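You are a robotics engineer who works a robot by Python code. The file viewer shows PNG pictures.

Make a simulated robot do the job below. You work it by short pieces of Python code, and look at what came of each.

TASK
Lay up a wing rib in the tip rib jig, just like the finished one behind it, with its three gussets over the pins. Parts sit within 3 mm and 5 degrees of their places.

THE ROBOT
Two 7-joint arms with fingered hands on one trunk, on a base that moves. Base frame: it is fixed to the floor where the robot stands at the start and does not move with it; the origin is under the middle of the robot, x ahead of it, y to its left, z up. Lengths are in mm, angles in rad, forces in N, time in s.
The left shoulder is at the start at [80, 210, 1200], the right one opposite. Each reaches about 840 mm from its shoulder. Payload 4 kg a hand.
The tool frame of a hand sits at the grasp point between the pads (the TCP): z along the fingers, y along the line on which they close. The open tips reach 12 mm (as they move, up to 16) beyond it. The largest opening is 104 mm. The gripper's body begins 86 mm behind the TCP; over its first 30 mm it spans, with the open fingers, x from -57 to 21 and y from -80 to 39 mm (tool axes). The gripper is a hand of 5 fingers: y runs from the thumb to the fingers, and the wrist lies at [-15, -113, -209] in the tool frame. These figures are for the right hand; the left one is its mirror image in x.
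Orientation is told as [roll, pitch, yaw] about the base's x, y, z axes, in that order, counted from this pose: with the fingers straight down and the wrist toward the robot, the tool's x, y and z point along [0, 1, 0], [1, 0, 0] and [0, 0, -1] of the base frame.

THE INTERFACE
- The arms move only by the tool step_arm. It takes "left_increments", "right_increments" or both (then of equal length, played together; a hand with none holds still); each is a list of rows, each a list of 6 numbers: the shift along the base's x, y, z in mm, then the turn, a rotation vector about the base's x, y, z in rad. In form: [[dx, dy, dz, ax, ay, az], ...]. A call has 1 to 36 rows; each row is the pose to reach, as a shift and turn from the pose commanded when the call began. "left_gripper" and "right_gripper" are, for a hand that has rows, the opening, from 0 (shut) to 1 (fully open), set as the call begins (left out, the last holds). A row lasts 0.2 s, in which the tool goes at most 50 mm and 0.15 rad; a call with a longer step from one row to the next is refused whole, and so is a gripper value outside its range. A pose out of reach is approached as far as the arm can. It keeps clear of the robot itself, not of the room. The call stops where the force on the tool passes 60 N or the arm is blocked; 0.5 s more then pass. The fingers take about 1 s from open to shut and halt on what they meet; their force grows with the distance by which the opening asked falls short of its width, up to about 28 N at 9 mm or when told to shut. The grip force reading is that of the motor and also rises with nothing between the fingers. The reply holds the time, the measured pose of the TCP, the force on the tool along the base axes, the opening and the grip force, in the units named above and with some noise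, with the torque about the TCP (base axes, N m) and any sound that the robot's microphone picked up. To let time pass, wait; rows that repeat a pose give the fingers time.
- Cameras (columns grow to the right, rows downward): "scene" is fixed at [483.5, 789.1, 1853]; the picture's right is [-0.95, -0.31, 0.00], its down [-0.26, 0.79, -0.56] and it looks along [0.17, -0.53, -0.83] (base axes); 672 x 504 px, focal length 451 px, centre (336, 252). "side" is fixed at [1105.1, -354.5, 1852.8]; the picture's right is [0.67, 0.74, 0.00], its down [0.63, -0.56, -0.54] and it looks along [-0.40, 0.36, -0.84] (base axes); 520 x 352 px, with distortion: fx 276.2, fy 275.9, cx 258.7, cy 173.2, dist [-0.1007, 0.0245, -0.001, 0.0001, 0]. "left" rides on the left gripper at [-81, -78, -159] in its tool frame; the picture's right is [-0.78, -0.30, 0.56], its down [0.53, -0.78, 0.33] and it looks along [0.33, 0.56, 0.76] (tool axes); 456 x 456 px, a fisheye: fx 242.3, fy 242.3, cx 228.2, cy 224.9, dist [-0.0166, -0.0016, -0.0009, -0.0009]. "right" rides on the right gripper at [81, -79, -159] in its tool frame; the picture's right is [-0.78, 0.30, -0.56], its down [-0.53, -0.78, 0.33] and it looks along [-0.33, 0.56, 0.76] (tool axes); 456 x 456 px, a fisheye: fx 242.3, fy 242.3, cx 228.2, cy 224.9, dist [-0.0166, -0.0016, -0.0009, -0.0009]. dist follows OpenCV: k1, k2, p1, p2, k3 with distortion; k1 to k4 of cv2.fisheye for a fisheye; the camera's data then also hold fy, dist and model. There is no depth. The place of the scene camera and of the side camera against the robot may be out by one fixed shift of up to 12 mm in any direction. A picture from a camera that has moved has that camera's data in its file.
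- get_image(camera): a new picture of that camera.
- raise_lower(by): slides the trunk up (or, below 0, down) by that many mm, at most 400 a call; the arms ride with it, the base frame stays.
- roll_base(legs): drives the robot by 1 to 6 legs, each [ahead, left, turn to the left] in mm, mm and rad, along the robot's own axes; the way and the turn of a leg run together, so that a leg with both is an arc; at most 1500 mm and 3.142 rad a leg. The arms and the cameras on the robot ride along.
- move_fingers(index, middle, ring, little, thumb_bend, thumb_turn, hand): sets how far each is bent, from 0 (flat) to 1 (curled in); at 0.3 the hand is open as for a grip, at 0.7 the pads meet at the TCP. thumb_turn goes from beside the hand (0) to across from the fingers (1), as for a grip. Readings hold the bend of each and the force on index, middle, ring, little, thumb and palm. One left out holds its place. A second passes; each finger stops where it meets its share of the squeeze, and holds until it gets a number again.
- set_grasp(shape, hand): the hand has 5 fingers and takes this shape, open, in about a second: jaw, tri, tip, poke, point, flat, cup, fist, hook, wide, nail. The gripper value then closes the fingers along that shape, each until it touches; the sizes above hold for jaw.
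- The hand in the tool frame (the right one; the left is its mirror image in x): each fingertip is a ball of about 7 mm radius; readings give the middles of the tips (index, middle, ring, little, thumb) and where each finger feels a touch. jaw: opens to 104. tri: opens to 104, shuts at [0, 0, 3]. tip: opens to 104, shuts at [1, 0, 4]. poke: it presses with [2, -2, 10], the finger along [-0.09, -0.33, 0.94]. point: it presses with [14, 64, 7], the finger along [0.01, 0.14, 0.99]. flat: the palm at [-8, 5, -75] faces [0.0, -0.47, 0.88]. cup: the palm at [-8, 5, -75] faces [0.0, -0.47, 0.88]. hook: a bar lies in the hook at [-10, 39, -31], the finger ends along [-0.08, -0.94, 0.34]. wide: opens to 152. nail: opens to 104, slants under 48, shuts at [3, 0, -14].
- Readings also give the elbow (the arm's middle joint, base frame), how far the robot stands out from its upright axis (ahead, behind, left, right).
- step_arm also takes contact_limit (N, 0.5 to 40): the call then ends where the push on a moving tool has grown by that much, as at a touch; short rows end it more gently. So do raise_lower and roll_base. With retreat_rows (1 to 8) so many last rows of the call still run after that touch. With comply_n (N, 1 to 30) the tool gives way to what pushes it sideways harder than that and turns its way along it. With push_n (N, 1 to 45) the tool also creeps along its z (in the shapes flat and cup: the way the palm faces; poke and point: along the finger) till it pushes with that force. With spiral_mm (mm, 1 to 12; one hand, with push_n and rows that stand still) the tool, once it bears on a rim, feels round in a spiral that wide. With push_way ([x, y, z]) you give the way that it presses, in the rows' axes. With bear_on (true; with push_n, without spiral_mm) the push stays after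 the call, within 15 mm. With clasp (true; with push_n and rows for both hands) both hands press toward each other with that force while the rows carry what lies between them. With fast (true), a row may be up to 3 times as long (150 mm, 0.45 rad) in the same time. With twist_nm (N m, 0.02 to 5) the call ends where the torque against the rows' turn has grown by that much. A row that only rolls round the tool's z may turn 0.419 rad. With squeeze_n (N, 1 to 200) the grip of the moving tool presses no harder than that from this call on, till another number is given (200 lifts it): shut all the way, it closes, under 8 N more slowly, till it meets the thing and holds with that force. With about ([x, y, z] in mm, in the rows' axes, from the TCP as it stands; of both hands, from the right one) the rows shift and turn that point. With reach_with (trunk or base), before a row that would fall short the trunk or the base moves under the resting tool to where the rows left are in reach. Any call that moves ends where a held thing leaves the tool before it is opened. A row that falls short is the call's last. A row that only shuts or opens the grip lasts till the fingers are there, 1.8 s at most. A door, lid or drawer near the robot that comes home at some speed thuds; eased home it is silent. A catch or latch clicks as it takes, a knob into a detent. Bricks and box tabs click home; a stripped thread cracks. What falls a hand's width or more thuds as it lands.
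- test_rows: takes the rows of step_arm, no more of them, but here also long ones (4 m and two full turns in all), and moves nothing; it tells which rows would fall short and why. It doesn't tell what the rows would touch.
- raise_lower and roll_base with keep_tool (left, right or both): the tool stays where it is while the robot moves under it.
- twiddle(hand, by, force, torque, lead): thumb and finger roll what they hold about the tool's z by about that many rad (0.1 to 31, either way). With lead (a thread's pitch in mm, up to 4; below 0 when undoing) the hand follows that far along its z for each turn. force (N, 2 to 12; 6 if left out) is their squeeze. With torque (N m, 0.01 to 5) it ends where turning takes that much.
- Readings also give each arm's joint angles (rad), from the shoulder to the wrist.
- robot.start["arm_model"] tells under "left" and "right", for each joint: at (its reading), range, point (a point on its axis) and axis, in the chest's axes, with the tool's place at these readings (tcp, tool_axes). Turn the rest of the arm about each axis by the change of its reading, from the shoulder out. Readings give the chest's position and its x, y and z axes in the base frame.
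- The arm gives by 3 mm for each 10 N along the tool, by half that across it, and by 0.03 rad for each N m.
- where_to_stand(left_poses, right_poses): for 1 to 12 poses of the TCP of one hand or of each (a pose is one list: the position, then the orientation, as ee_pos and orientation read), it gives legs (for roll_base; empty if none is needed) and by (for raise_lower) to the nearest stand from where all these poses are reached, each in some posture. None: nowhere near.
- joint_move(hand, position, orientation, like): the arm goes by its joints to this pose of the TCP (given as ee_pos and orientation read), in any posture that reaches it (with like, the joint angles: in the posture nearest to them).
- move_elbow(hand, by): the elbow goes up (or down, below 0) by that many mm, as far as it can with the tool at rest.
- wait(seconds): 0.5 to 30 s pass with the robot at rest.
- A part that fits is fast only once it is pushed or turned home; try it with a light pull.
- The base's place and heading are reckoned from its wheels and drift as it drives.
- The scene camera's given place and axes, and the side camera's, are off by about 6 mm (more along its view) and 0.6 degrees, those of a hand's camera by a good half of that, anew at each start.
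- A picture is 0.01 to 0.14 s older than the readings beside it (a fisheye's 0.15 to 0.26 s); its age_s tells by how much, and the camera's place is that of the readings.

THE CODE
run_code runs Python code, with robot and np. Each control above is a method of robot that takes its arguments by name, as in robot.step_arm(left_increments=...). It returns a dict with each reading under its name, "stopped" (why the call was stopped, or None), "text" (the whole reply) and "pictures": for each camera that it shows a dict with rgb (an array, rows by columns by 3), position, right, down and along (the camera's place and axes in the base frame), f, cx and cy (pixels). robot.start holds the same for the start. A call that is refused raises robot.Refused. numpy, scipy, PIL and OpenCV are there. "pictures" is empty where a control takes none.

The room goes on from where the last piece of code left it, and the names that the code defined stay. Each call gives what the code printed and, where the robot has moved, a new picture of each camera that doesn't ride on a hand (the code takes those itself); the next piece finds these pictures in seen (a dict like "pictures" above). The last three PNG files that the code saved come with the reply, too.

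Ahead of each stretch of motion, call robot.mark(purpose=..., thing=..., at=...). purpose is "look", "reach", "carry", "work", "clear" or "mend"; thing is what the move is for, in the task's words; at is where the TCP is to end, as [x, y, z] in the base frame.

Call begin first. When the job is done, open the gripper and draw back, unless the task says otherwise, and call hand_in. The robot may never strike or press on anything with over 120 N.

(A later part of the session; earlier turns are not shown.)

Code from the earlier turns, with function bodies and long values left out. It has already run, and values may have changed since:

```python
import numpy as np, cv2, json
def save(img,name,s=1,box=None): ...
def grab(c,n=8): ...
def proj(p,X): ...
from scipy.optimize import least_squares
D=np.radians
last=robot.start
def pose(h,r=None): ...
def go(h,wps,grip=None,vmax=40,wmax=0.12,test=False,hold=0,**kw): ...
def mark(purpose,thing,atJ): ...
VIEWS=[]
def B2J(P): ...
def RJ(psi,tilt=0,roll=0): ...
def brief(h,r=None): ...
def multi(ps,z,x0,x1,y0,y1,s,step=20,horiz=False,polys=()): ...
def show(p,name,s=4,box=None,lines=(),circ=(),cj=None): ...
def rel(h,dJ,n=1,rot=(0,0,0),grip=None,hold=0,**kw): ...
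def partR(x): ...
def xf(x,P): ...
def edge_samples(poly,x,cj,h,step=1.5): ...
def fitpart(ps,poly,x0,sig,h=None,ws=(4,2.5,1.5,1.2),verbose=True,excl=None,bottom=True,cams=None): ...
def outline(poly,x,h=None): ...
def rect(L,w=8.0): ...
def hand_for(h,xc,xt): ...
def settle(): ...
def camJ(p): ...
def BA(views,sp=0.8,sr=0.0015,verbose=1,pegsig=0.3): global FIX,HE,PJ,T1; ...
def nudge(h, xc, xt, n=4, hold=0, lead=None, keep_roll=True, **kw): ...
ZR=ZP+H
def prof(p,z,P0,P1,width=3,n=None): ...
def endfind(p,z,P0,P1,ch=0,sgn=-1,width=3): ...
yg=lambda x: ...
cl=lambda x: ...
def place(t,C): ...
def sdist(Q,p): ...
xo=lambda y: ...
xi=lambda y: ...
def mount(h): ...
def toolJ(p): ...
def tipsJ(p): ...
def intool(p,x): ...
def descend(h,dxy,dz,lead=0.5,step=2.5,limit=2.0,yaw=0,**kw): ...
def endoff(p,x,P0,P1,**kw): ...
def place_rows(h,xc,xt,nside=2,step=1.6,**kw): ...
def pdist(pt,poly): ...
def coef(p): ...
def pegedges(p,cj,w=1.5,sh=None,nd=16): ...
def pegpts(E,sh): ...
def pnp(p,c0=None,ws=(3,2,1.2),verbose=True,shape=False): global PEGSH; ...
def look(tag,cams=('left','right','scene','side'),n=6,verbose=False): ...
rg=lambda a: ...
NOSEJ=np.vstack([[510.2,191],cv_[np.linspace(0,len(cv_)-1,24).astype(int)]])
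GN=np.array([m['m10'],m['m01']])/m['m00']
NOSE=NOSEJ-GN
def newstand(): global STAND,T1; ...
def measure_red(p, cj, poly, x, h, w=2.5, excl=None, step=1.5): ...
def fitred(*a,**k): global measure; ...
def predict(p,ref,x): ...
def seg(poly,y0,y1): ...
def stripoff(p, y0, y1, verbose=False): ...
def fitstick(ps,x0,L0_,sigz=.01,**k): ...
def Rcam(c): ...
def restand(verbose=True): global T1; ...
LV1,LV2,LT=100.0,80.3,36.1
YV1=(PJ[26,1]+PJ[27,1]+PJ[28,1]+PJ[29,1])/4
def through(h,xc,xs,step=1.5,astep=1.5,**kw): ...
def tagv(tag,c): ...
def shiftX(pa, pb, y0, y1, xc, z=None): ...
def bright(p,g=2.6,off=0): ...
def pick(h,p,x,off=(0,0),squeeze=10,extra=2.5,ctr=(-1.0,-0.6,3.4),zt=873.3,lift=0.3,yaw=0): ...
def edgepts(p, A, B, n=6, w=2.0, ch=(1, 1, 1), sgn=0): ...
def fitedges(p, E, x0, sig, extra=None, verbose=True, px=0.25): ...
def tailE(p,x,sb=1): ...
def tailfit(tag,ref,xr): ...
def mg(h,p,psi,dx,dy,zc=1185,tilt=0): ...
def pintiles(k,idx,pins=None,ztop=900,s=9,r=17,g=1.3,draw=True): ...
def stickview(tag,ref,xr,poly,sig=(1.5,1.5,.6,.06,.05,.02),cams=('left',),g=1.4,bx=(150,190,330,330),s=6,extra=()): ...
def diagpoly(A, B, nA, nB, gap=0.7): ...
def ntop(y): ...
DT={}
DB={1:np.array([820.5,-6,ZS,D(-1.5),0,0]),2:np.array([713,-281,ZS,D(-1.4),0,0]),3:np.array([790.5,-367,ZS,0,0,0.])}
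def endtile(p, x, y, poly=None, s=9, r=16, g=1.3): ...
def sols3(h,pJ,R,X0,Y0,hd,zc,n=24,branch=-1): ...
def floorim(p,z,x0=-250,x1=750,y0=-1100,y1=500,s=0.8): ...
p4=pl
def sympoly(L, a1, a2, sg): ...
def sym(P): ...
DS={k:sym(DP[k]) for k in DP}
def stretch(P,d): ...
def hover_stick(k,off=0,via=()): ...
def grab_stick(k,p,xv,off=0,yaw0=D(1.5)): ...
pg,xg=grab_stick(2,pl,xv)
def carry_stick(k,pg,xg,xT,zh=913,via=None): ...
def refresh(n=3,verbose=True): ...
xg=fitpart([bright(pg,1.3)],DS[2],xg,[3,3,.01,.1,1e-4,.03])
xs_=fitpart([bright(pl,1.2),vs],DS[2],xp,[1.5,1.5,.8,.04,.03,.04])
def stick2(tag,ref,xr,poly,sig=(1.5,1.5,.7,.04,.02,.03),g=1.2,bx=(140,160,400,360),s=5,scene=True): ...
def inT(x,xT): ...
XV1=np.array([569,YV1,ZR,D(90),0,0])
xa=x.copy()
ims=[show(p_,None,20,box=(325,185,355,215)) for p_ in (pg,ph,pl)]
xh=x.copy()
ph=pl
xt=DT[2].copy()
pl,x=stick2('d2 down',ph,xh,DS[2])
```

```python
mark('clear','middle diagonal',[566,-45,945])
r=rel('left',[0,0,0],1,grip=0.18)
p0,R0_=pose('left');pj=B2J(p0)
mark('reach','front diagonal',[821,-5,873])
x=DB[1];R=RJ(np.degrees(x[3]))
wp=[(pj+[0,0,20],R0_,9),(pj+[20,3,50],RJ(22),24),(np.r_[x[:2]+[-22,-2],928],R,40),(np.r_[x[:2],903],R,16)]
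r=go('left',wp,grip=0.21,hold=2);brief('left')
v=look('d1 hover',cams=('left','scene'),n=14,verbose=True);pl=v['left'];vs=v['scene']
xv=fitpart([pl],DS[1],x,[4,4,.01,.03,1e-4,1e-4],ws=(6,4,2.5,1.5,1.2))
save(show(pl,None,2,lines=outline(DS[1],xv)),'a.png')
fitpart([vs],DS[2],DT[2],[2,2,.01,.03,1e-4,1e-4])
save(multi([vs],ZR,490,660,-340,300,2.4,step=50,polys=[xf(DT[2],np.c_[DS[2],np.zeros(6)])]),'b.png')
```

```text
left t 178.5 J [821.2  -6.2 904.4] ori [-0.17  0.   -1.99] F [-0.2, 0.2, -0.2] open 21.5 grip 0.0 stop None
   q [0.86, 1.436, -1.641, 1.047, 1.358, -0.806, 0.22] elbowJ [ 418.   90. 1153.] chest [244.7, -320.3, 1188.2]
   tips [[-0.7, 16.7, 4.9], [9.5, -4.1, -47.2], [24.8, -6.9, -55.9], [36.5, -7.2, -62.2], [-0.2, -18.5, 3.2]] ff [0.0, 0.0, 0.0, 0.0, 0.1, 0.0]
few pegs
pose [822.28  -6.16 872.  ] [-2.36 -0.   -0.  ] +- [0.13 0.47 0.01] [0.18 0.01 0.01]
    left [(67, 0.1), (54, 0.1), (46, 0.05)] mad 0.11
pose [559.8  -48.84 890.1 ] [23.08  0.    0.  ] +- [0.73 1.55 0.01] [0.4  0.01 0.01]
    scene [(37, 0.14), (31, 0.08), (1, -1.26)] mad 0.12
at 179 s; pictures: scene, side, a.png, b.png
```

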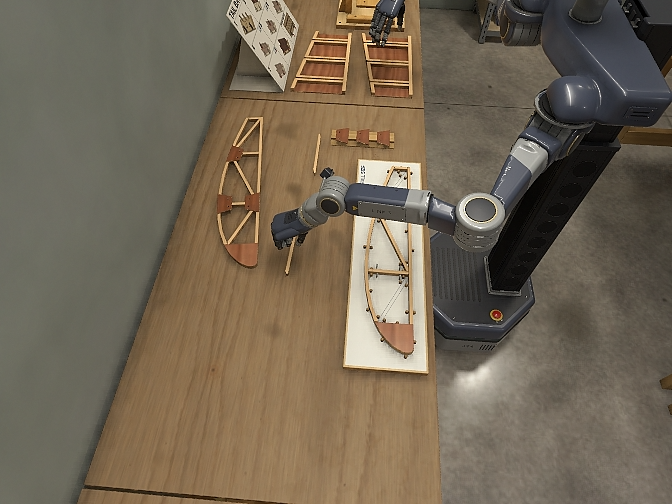

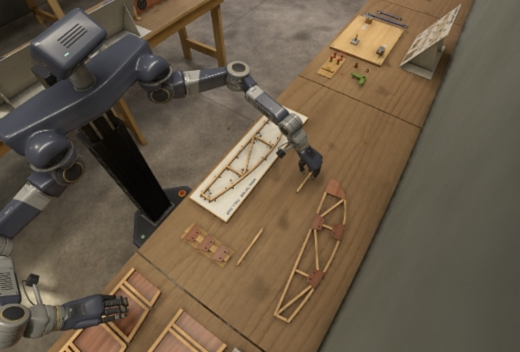

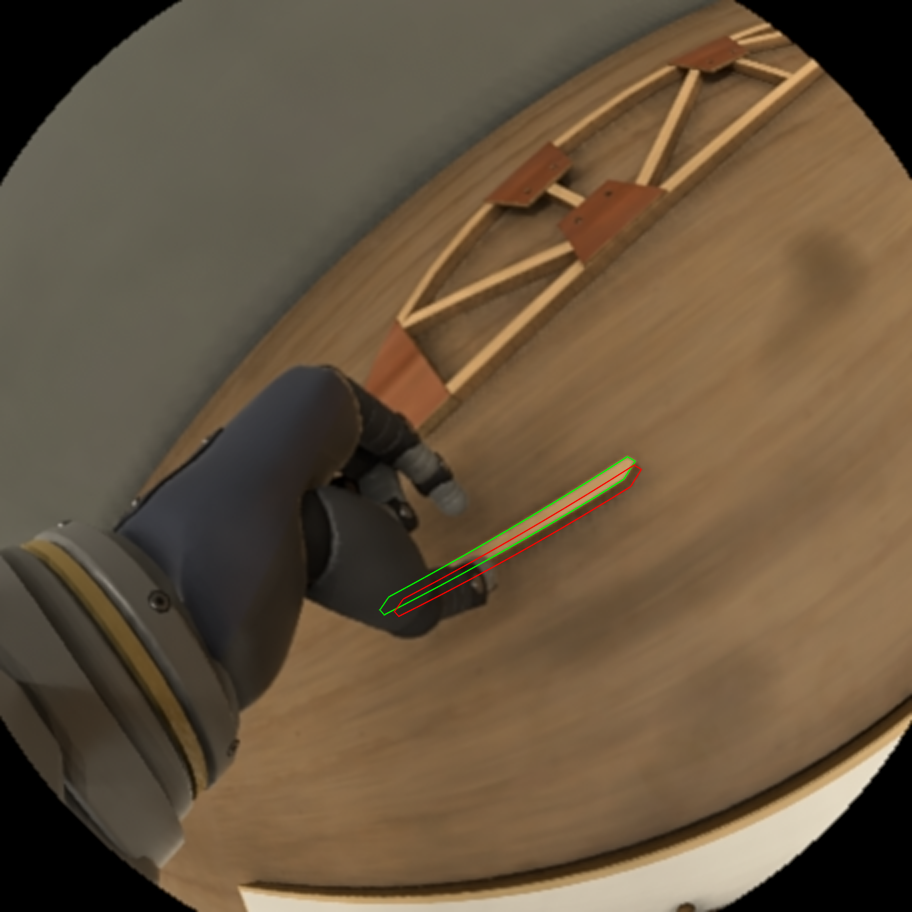

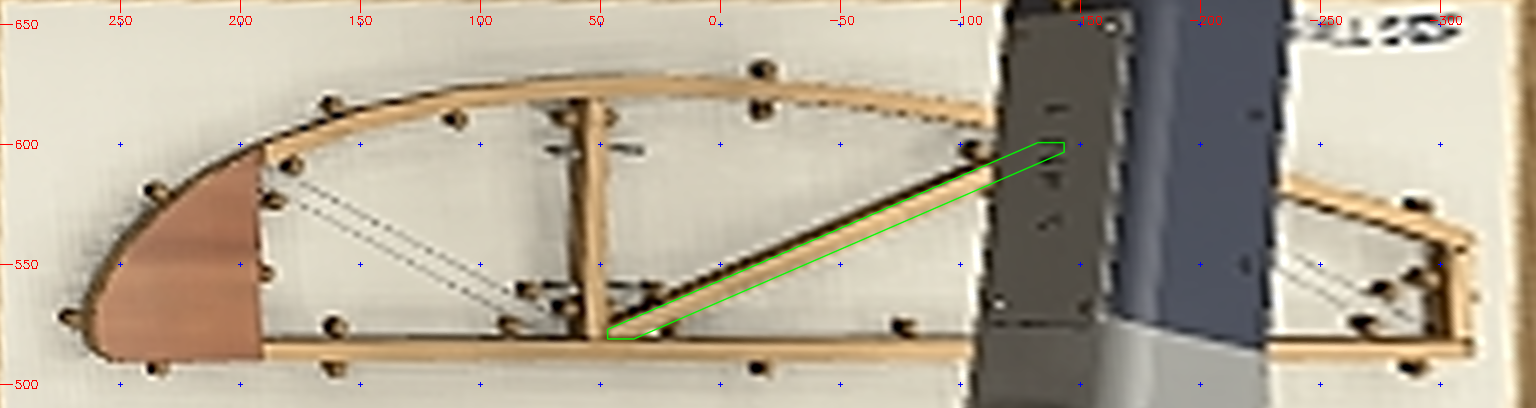

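```python
pv=pl;pg,xg=grab_stick(1,pl,xv)
for ps in ([VIEWS[77],VIEWS[79]],[VIEWS[46]]):
    fitred(ps,NOSE,np.array([*GN,ZR,0,0,0]),[2,2,.01,.03,1e-4,1e-4],bottom=False)
print(GN,NOSE[[0,-1]])
```

```text
[821.   -7.3 903.8] [  1.1   1.7 -28.4] -0.4
left t 180.5 J [820.5  -4.2 872.7] ori [-0.17  0.11 -2.56] F [-0.2, 0.7, -0.2] open 21.5 grip 0.1 stop None
   q [0.848, 1.381, -1.669, 1.0, 1.353, -0.747, 0.182] elbowJ [ 420.   85. 1137.] chest [245.8, -318.3, 1190.1]
   tips [[-0.7, 16.7, 4.9], [9.5, -4.1, -47.2], [24.8, -6.9, -55.9], [36.5, -7.2, -62.2], [-0.2, -18.5, 3.2]] ff [0.0, 0.1, 0.0, 0.1, 0.0, 0.1]
left t 182.2 J [820.5  -4.2 873.2] ori [-0.06  0.17 -2.45] F [0.1, 0.0, 0.2] open 0.0 grip 9.0 stop None
   q [0.848, 1.382, -1.669, 1.0, 1.353, -0.747, 0.183] elbowJ [ 420.   85. 1137.] chest [245.7, -318.4, 1190.1]
   tips [[-1.5, 6.8, 4.9], [8.8, -4.5, -54.6], [23.9, -6.7, -61.5], [36.6, -7.6, -67.0], [1.0, -9.9, 2.7]] ff [10.9, 0.0, 0.0, 0.0, 11.1, 0.1]
few pegs
[820.868  -4.636 874.837]
pose [822.73  -4.67 872.  ] [-10.36  -0.    -0.  ] +- [0.28 1.3  0.01] [0.2  0.01 0.01]
    left [(63, -0.08), (46, -0.09), (4, 0.08)] mad 0.1
(array([0.051, 1.869, 2.834]), array([[-0.135,  0.991, -0.   ],
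       [ 0.991,  0.135, -0.002],
       [-0.002, -0.   , -1.   ]]))
pose [541.86 222.29 890.1 ] [-0.64  0.    0.  ] +- [0.38 0.17 0.01] [0.34 0.01 0.01]
    left [(15, 0.84), (51, -0.15), (0, None)] mad 0.33
    left [(11, 1.24), (37, 0.07), (0, None)] mad 0.25
pose [546.69 220.86 890.1 ] [-0.34 -0.    0.  ] +- [0.69 0.38 0.01] [0.51 0.01 0.01]
    left [(8, 0.04), (7, 0.44), (0, None)] mad 0.09
[545.014 220.811] [[-34.814 -29.811]
 [-34.801  33.247]]
at 182 s; pictures: scene, side, a.png
```

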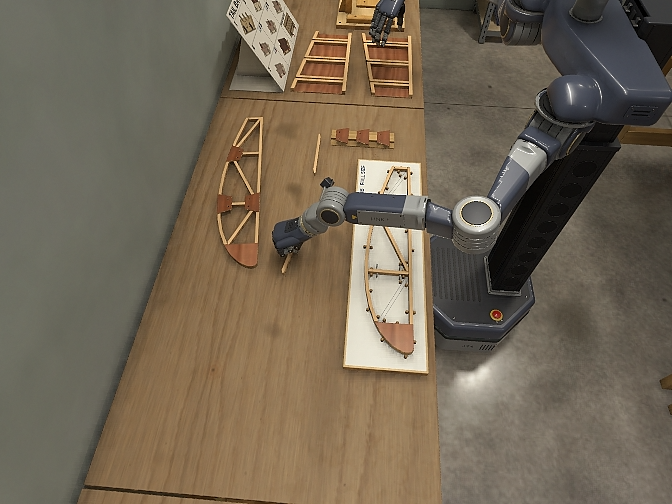

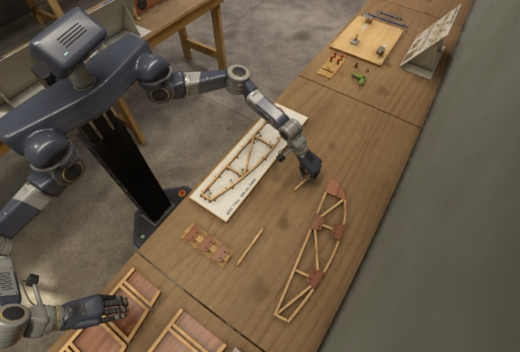

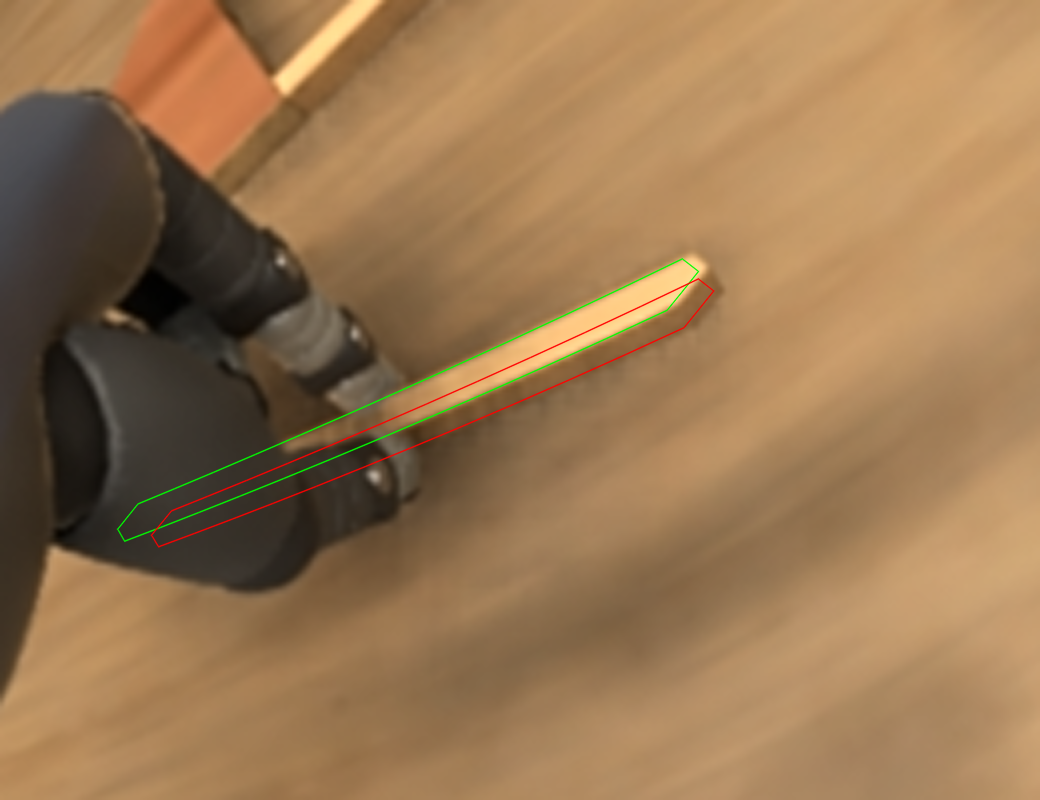

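```python
x0=xg.copy();x0[2]=873.4;x0[:3]=xf(x0,[[-0.6,-1.5,0]])[0]
xg=fitpart([bright(pg,1.3)],DS[1],x0,[3,3,.01,.1,1e-4,.03],ws=(2.5,1.5,1.2));print(intool(pg,xg)[0])
save(endtile(pg,xg,-70,DS[1],s=16,r=14,g=1.2),'c.png')
DT[1][:3]=xf(DT[1],[[0.3,0.4,0]])[0];DT[1][3]-=D(0.2);print(DT[1][:2],np.degrees(DT[1][3]))
xt=DT[1].copy();xt[2]=913;w=hand_for('left',xg,xt);go('left',[(B2J(pose('left')[0])+[-25,10,58],pose('left')[1]),w],test=True)
mark('carry','front diagonal',[553,124,891])
carry_stick(1,pg,xg,DT[1])
pl,x=stick2('d1 hover jig',pg,xg,DS[1],sig=(2,2,1.2,.06,.03,.03));print(inT(x,DT[1]))
```

```text
pose [821.77  -6.78 873.4 ] [-10.44  -0.     2.45] +- [0.15 0.34 0.01] [0.17 0.01 1.16]
    left [(67, -0.02), (55, -0.07), (31, 0.64)] mad 0.1
[-2.101  1.004  1.436]
[554.249 123.489] -27.927318893284184
11 every row is in reach
left fingertips at the last pose, as now bent (base frame): [[509.0, 248.0, 908.0], [497.0, 260.0, 966.0], [495.0, 276.0, 974.0], [494.0, 288.0, 979.0], [492.0, 252.0, 909.0]]
left t 185.7 J [555.1 126.9 913.4] ori [ -0.8   -2.06 -19.75] F [0.3, 0.0, -1.0] open 0.0 grip 9.0 stop None
   q [1.812, 1.311, -1.573, 1.562, 1.751, -1.023, -0.716] elbowJ [ 151.  130. 1117.] chest [243.9, -318.3, 1190.4]
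   tips [[-1.8, 7.9, 5.5], [9.3, -2.2, -59.0], [24.5, -4.1, -64.4], [37.3, -6.2, -71.4], [-2.5, -9.6, 3.2]] ff [9.9, 0.1, 0.1, 0.0, 10.0, 0.1]
left d1 hover jig pegs 28 pts 191 mad 0.16 [ 1.69 -1.67 -0.79] [-1.9 -0.2 -2.3] 0.12
pred [553.79 121.08 911.93] [-27.51  -0.49   0.14]
pose [554.43 118.63 912.14] [-27.26  -0.39   0.14] +- [0.61 0.56 1.14] [0.94 1.66 1.55]
    left [(24, 0.08), (19, -0.03), (7, -0.21)] mad 0.45
intool [-4.22  2.43  1.31]
ends [[589.04, 185.81, 911.63], [519.83, 51.46, 912.66]]
(array([ 2.44, -4.21, 22.04]), array([ 0.67, -0.39,  0.14]))
at 186 s; pictures: scene, side, c.png, a.png, b.png
```

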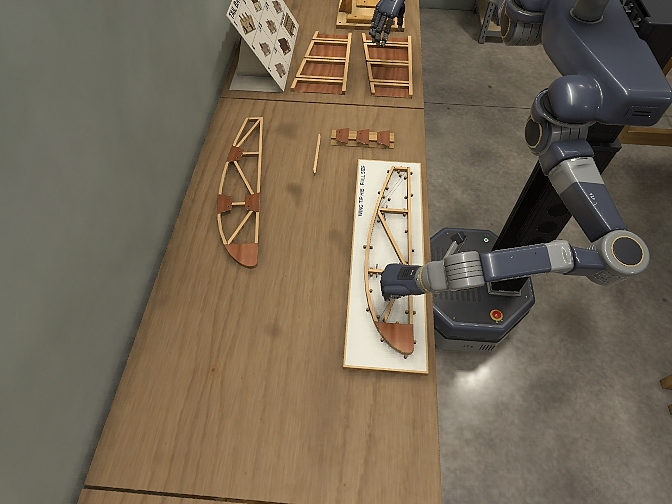

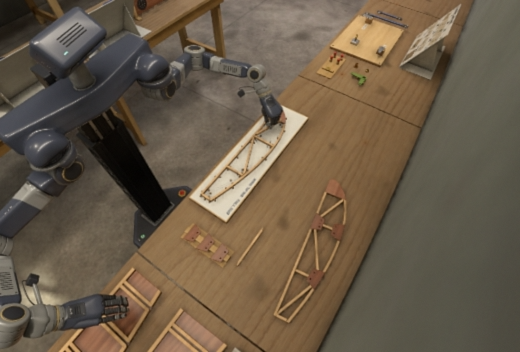

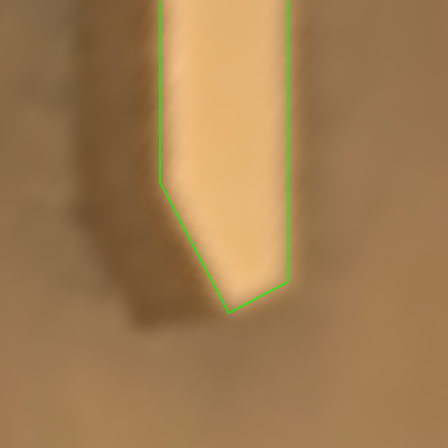

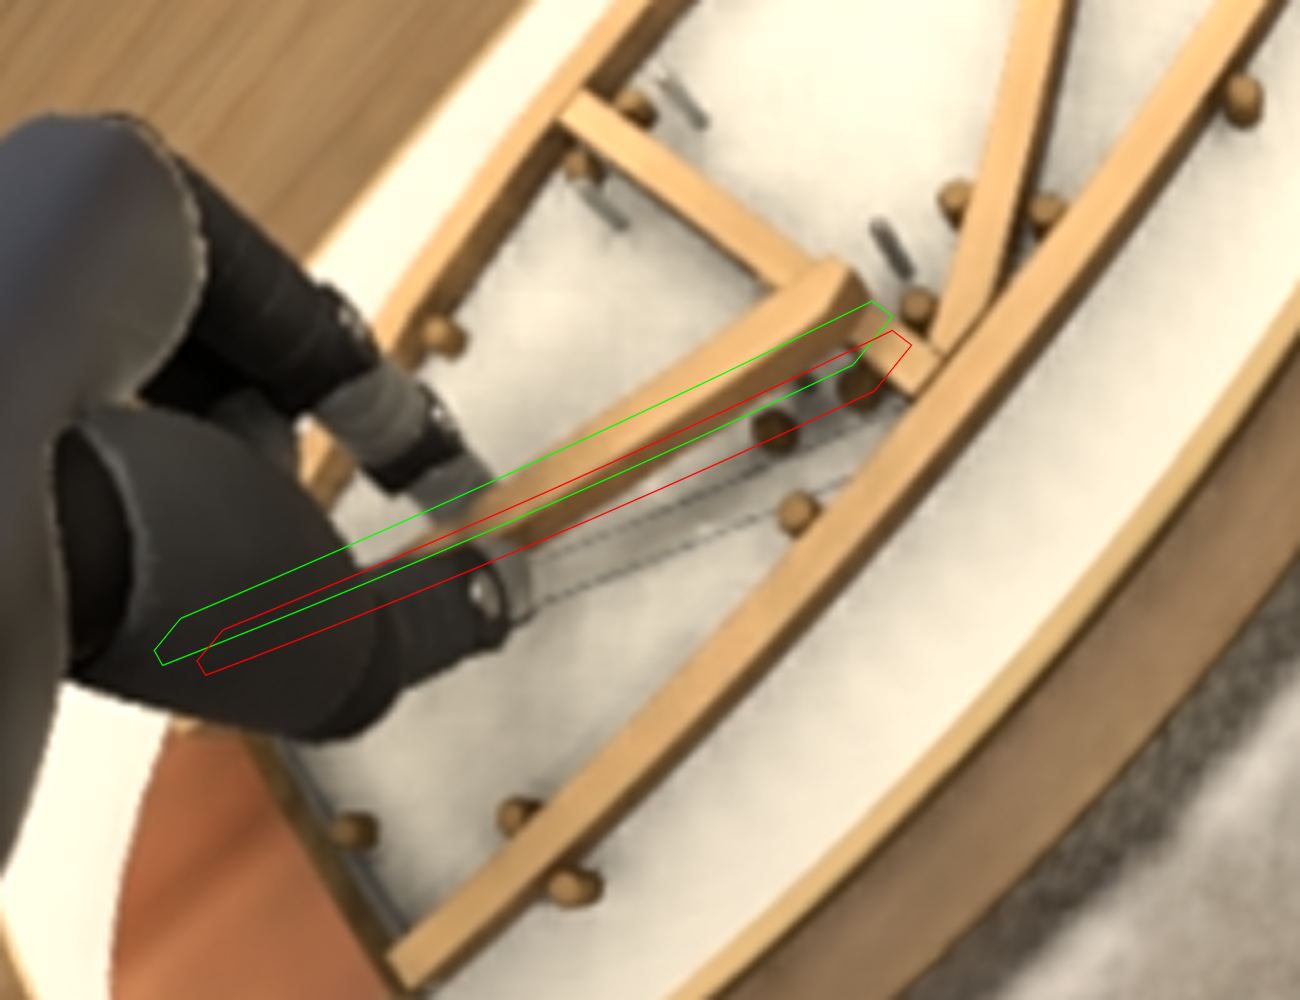

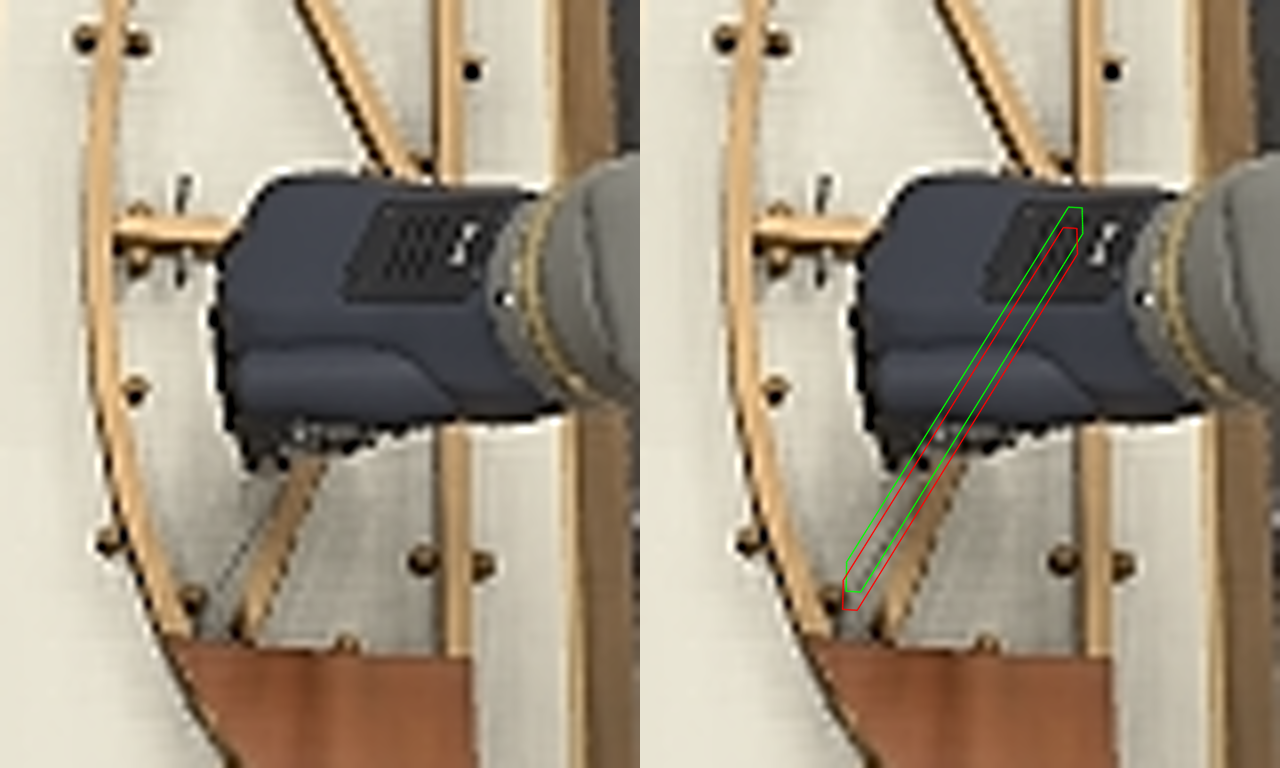

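```python
vs=grab('scene',14);xp=predict(pl,pg,xg);cl=camJ(pl);cs=camJ(vs)
uvs=proj(cs,x[:3])[0].astype(int);b=(uvs[0]-40,uvs[1]-48)
tipL=np.array([140,160])+(np.array([850,268])+.5)/5-.5;farS=np.array(b)+(np.array([243,626])+.5)/8-.5
def f(y):
    xx=np.r_[y,0];return np.r_[proj(cl,xf(xx,[[0.29,-75.57,0]]))[0]-tipL,proj(cs,xf(xx,[[-0.29,75.57,0]]))[0]-farS,(xx[:3]-xp[:3])/1.0]
s_=least_squares(f,xp[:5]);x0=np.r_[s_.x,0];print(x0[:3],np.degrees(x0[3:]),s_.fun.round(1))
x=fitpart([bright(pl,1.2),vs],DS[1],x0,(2,2,1.2,.06,.06,.05));print(intool(pl,x)[0],inT(x,DT[1]),xf(x,[[0,75.5,-12],[0,-75.5,-12]]))
save(show(bright(pl,1.2),None,5,box=(140,160,400,360),lines=outline(DS[1],x)),'a.png')
bb=(uvs[0]-40,uvs[1]-48,uvs[0]+40,uvs[1]+48);save(np.hstack([show(vs,None,8,box=bb),show(vs,None,8,box=bb,lines=outline(DS[1],x))]),'b.png')
print(last['left_touch'],last['left_bend'],last['left_mean force'])
```

```text
[553.503 121.261 911.716] [-19.134  -3.095   0.   ] [-0.2 -0.1 -0.2 -0.6 -0.3  0.2 -0.2]
pose [553.03 120.65 911.7 ] [-19.16  -3.94  -1.1 ] +- [0.52 0.39 0.94] [0.77 1.42 1.09]
    left [(57, 0.06), (56, 0.05), (39, -0.01)] mad 0.09
    scene [(2, 0.55), (10, -0.1), (0, None)] mad 0.21
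[-2.787  0.42   1.655] (array([ 0.26, -3.08, 21.6 ]), array([ 8.77, -3.94, -1.1 ])) [[577.698 190.941 894.539]
 [528.261  48.641 904.92 ]]
[[-2.8, 2.4, 4.8], None, None, None, [-2.2, -5.3, 2.6]] [0.67, 1.0, 1.0, 1.0, 0.69, 1.0] [-0.04, 0.2, 0.52]
at 186 s; pictures: a.png, b.png
```

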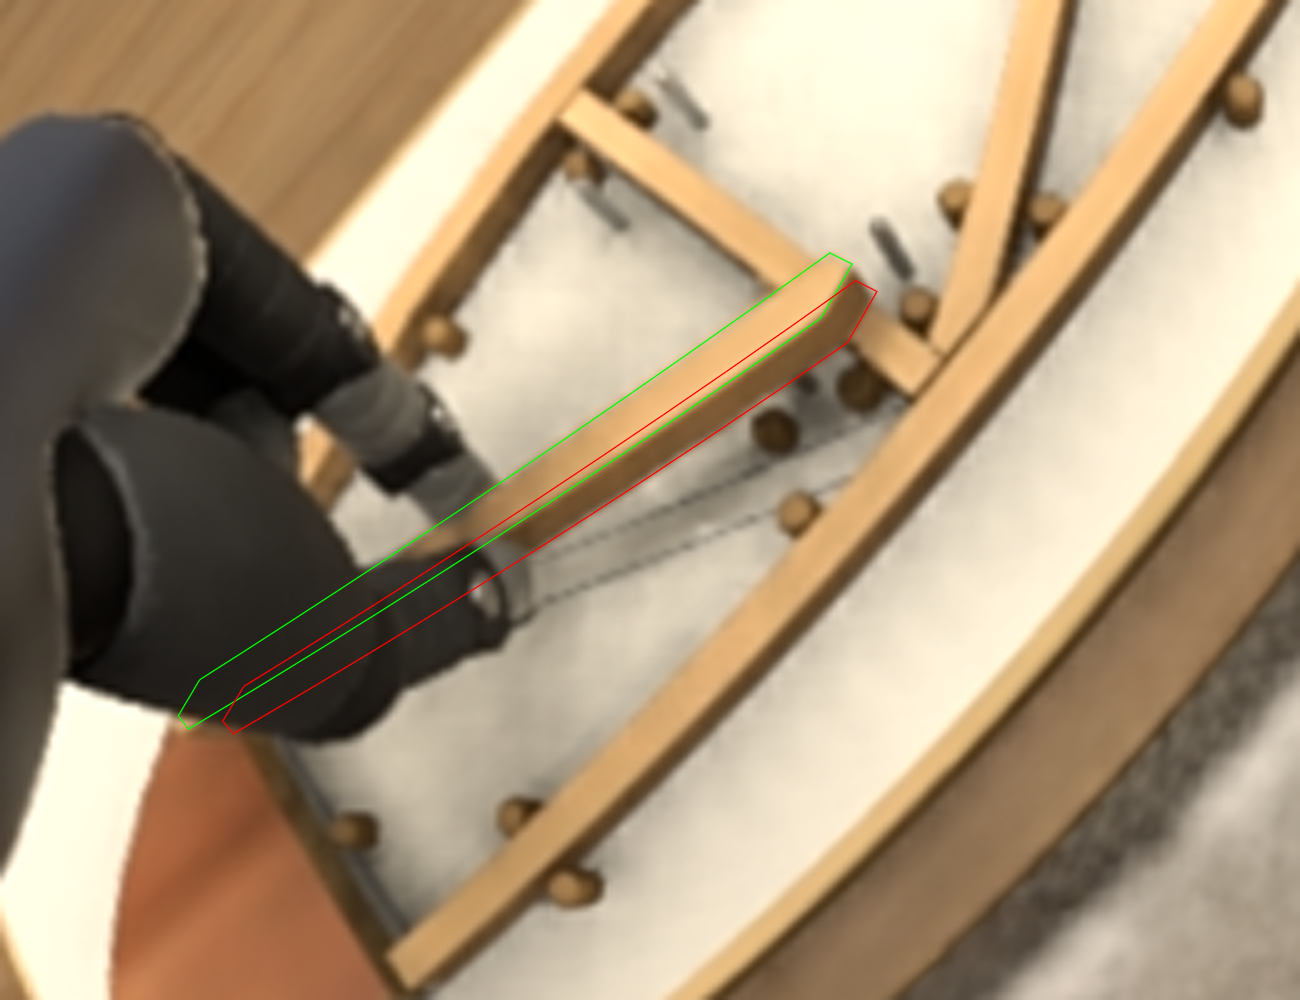

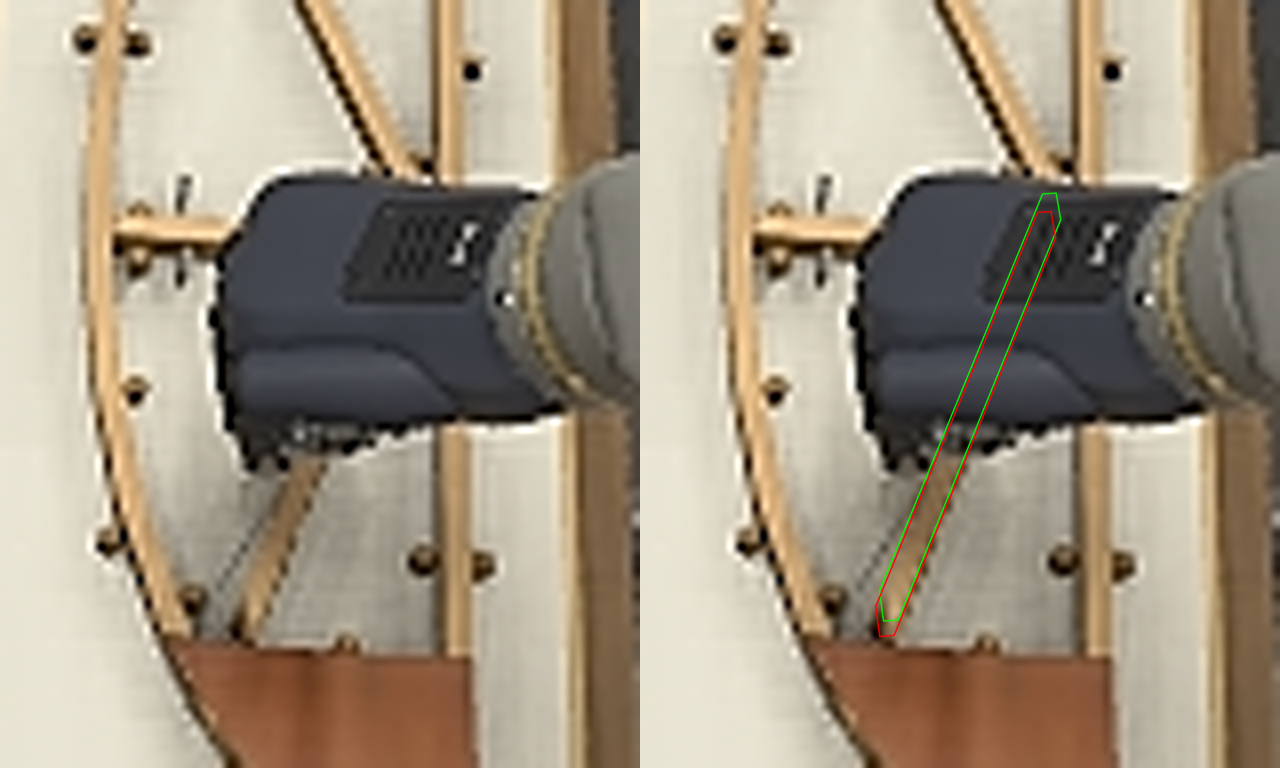

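```python
ph=pl;xh=x.copy()
def edgeline(p,z,A,B,n=8,w=3,ch=0,sgn=-1,width=2):
    A,B=np.array(A,float),np.array(B,float);t=(B-A)/np.linalg.norm(B-A);nn=np.array([-t[1],t[0]]);o=[]
    for q in np.linspace(A,B,n):
        e,g=endfind(p,z,q-w*nn,q+w*nn,ch=ch,sgn=sgn,width=width);o.append((*e,g))
    return np.array(o)
print('V1 +Y side',edgeline(pl,ZR,(521,55.55),(530,55.55),4,ch=0,sgn=-1).tolist())
print('V1 +Y side',edgeline(pl,ZR,(560,55.55),(612,55.55),5,ch=0,sgn=-1).tolist())
print('V1 -Y side',edgeline(pl,ZR,(560,47.55),(612,47.55),5,ch=2,sgn=-1).tolist())
print('nose',edgeline(pl,ZR,(522,191),(560,191),6,ch=0,sgn=1).tolist())
print('nose77',edgeline(VIEWS[77],ZR,(522,191),(585,191),7,ch=2,sgn=-1).tolist())
print('nose79',edgeline(VIEWS[79],ZR,(522,191),(585,191),7,ch=2,sgn=-1).tolist())
print('strips',stripoff(pl,50,110),stripoff(VIEWS[77],150,188))
save(multi([pl,VIEWS[77],VIEWS[46]],ZR,500,630,30,210,5,step=10,horiz=True,polys=[xf(DT[1],np.c_[DS[1],np.zeros(6)]),xf(XV1,np.c_[rect(LV1),np.zeros(4)]),np.c_[NOSEJ[:,:2],np.zeros(len(NOSEJ))]])[:, :1800],'a.png')
```

```text
V1 +Y side [[521.0, 56.25, 79.6], [524.0, 56.35, 81.9], [527.0, 56.25, 56.3], [530.0, 56.05, 49.9]]
V1 +Y side [[560.0, 55.75, 68.7], [573.0, 55.55, 64.1], [586.0, 55.55, 59.8], [599.0, 55.45, 61.4], [612.0, 55.65, 70.3]]
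V1 -Y side [[560.0, 47.45, 21.2], [573.0, 47.35, 18.5], [586.0, 46.15, 10.6], [599.0, 45.05, 8.6], [612.0, 49.75, 1.0]]
nose [[522.0, 193.4, 20.5], [529.6, 193.4, 24.9], [537.2, 193.4, 18.5], [544.8, 193.2, 18.9], [552.4, 193.1, 19.4], [560.0, 193.1, 9.9]]
nose77 [[522.0, 192.7, 41.4], [532.5, 188.0, 0.0], [543.0, 192.4, 23.8], [553.5, 192.7, 24.0], [564.0, 192.1, 17.5], [574.5, 192.5, 33.2], [585.0, 192.2, 34.3]]
nose79 [[522.0, 192.4, 71.1], [532.5, 192.3, 6.3], [543.0, 191.8, 18.9], [553.5, 191.9, 27.8], [564.0, 192.4, 12.2], [574.5, 191.7, 35.8], [585.0, 191.6, 33.2]]
strips [(np.float64(0.79), 57), (np.float64(-0.79), 70)] [(np.float64(-0.54), 26), (np.float64(0.91), 46)]
at 186 s; pictures: a.png
```

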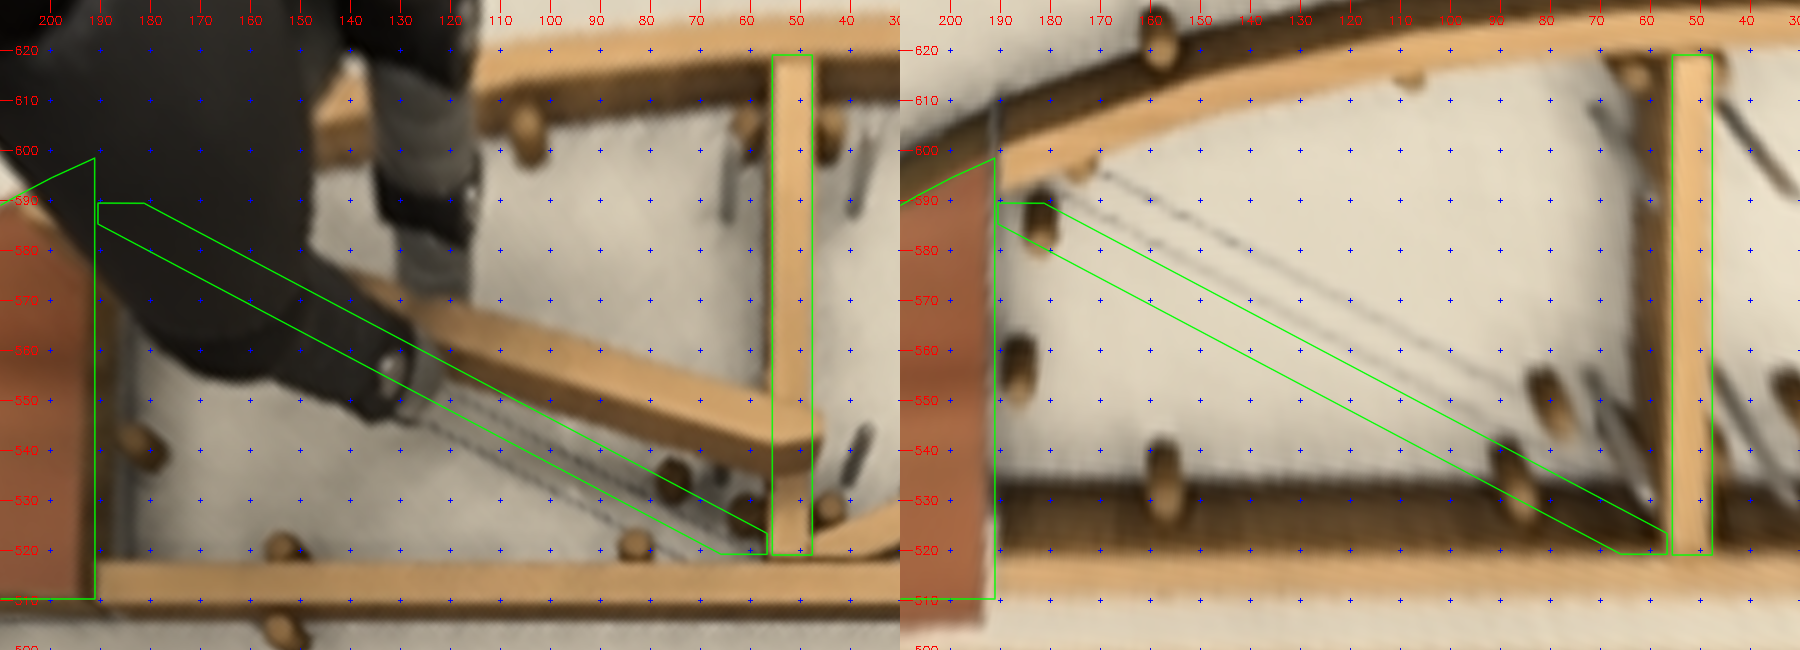

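```python
xN0=np.array([*GN,ZR,0,0,0])
vs0=v['scene']
x0=xN0.copy();x0[2]+=2
xN=fitred([VIEWS[77],VIEWS[79],VIEWS[46],ph,vs0,vs],NOSE,x0,[2,2,4,.03,.1,.1],bottom=False)
print(xf(xN,np.c_[NOSE[[0,1,len(NOSE)//2,-1]],np.zeros(4)]))
ims=[]
for p in (VIEWS[77],VIEWS[79],ph,VIEWS[46]):
    uv=proj(camJ(p),np.r_[GN[0],GN[1]-10,ZR])[0].astype(int);bx=np.array([uv[0]-50,uv[1]-50,uv[0]+50,uv[1]+50]);bx-=np.array([max(0,bx[2]-456),max(0,bx[3]-456)]*2);bx-=np.array([min(0,bx[0]),min(0,bx[1])]*2)
    ims.append(np.vstack([show(bright(p,1.3),None,4.5,box=tuple(bx)),show(bright(p,1.3),None,4.5,box=tuple(bx),lines=outline(NOSE,xN0))]))
save(np.hstack(ims),'a.png')
save(show(bright(pv,1.4),None,8,box=(170,130,290,230)),'b.png')
save(show(bright(VIEWS[77],1.4),None,8,box=(110,350,230,450)),'c.png')
```

```text
pose [544.61 221.85 893.36] [-0.51  3.45  2.13] +- [0.16 0.12 0.14] [0.22 0.32 0.22]
    left [(30, -0.02), (63, -0.32), (0, None)] mad 0.24
    left [(18, -0.28), (50, -0.08), (0, None)] mad 0.16
    left [(13, -0.06), (0, None), (0, None)] mad 0.17
    left [(52, -0.13), (71, -0.21), (0, None)] mad 0.28
    scene [(16, 0.06), (0, None), (0, None)] mad 0.2
    scene [(36, 0.12), (2, 0.84), (0, None)] mad 0.25
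[[509.552 192.331 892.856]
 [597.659 191.799 889.595]
 [563.762 243.659 893.984]
 [510.13  255.272 896.654]]
at 186 s; pictures: a.png, b.png, c.png
```

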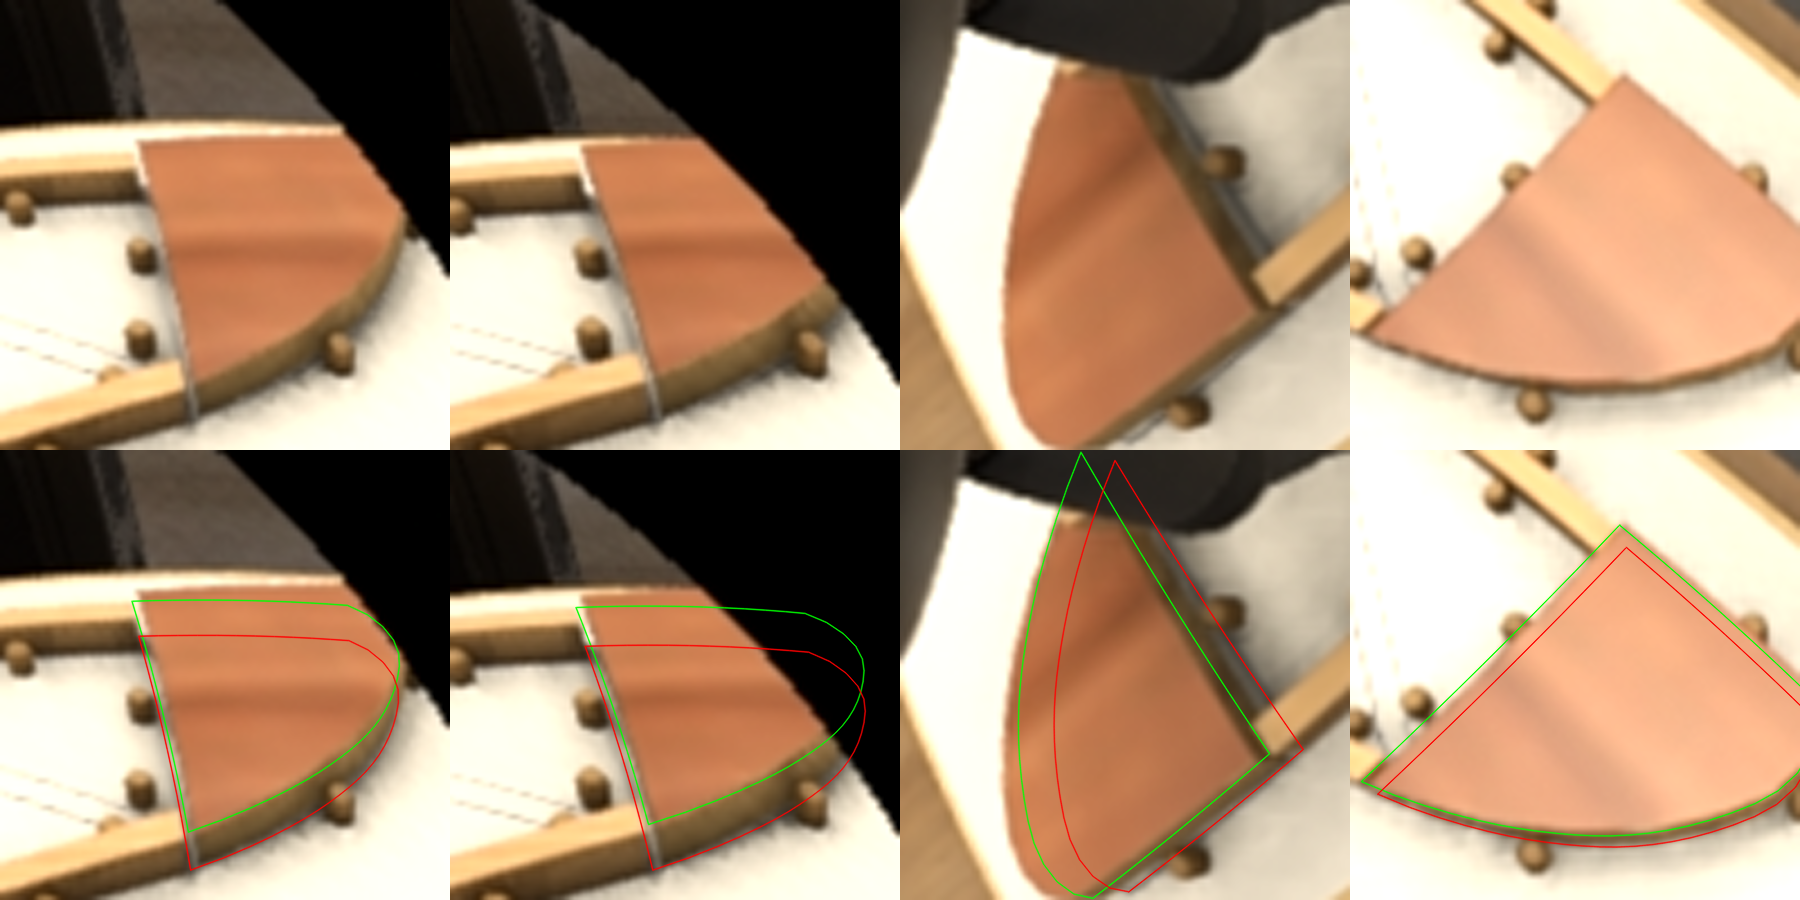

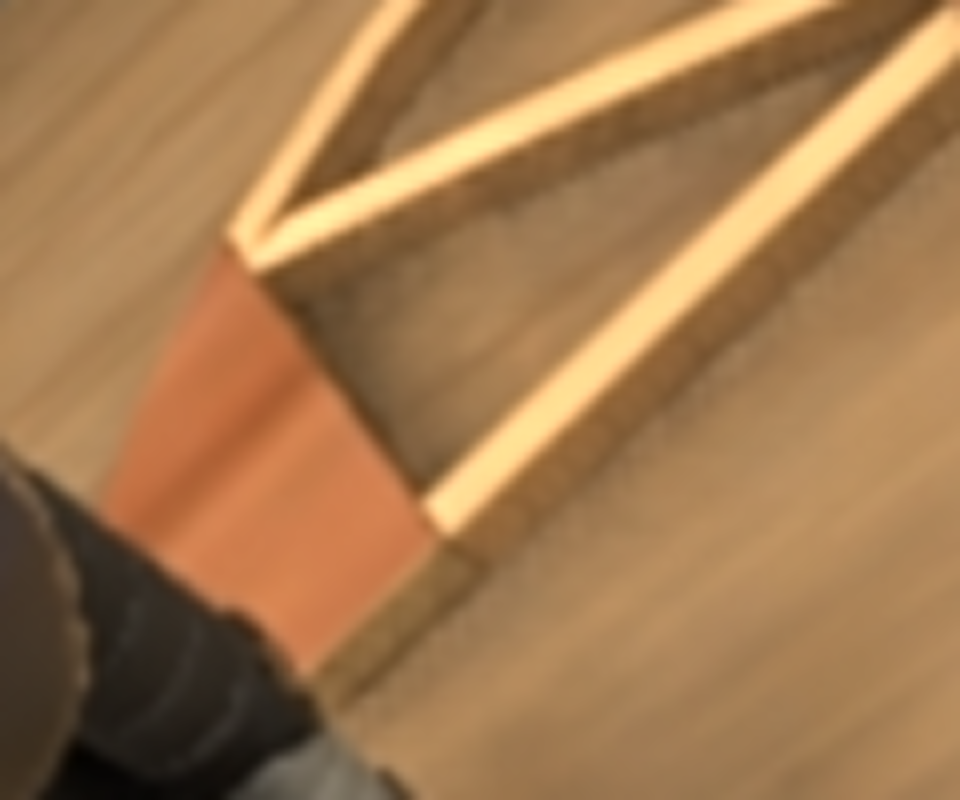

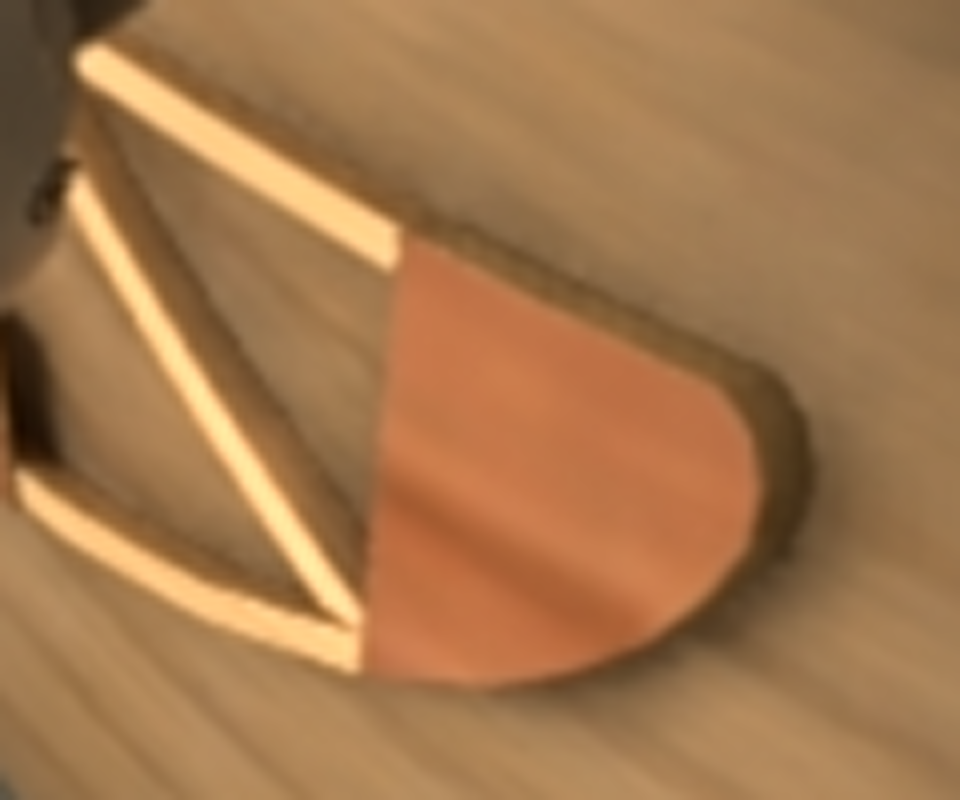

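```python
DT[1]=np.array([553.8,123.27,ZR,D(-27.73),0,0]);DT[1][:3]=xf(DT[1],[[0.2,0.9,0]])[0];DT[1][3]-=D(0.1);print(DT[1][:2])
xt=DT[1].copy();xt[2]=904.5;xh[4]=D(-3.6)
r=nudge('left',xh,xt,n=5,hold=2,lead=0.6);brief('left')
pl,x=stick2('d1 low',ph,xh,DS[1],sig=(1.5,1.5,.8,.05,.03,.03));print(inT(x,DT[1]))
```

```text
[554.396 123.974]
left t 187.2 J [556.6 131.2 907. ] ori [  2.98  -2.58 -28.57] F [0.7, -0.9, 0.0] open 0.0 grip 9.1 stop None
   q [1.792, 1.278, -1.55, 1.518, 1.775, -1.07, -0.923] elbowJ [ 154.  127. 1105.] chest [244.0, -318.3, 1190.4]
   tips [[-1.8, 7.9, 5.5], [9.3, -2.2, -59.0], [24.5, -4.1, -64.4], [37.3, -6.2, -71.4], [-0.9, -9.1, 3.5]] ff [9.9, 0.0, 0.0, 0.1, 9.9, 0.1]
left d1 low pegs 26 pts 169 mad 0.13 [ 1.   -1.37 -1.67] [ 0.1 -0.5 -1.8] 0.08
pred [554.53 124.63 904.97] [-27.88   0.13  -1.58]
pose [554.58 124.56 904.98] [-29.44   0.2   -1.79] +- [0.44 0.37 0.72] [0.67 1.22 1.31]
    left [(59, 0.01), (54, 0.03), (6, 0.02)] mad 0.09
    scene [(1, 0.35), (6, -0.01), (0, None)] mad 0.13
intool [-2.85  0.51  1.66]
ends [[591.72, 190.37, 905.24], [517.43, 58.75, 904.72]]
(array([-0.11,  0.6 , 14.88]), array([-1.61,  0.2 , -1.79]))
at 187 s; pictures: scene, side, a.png, b.png
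```

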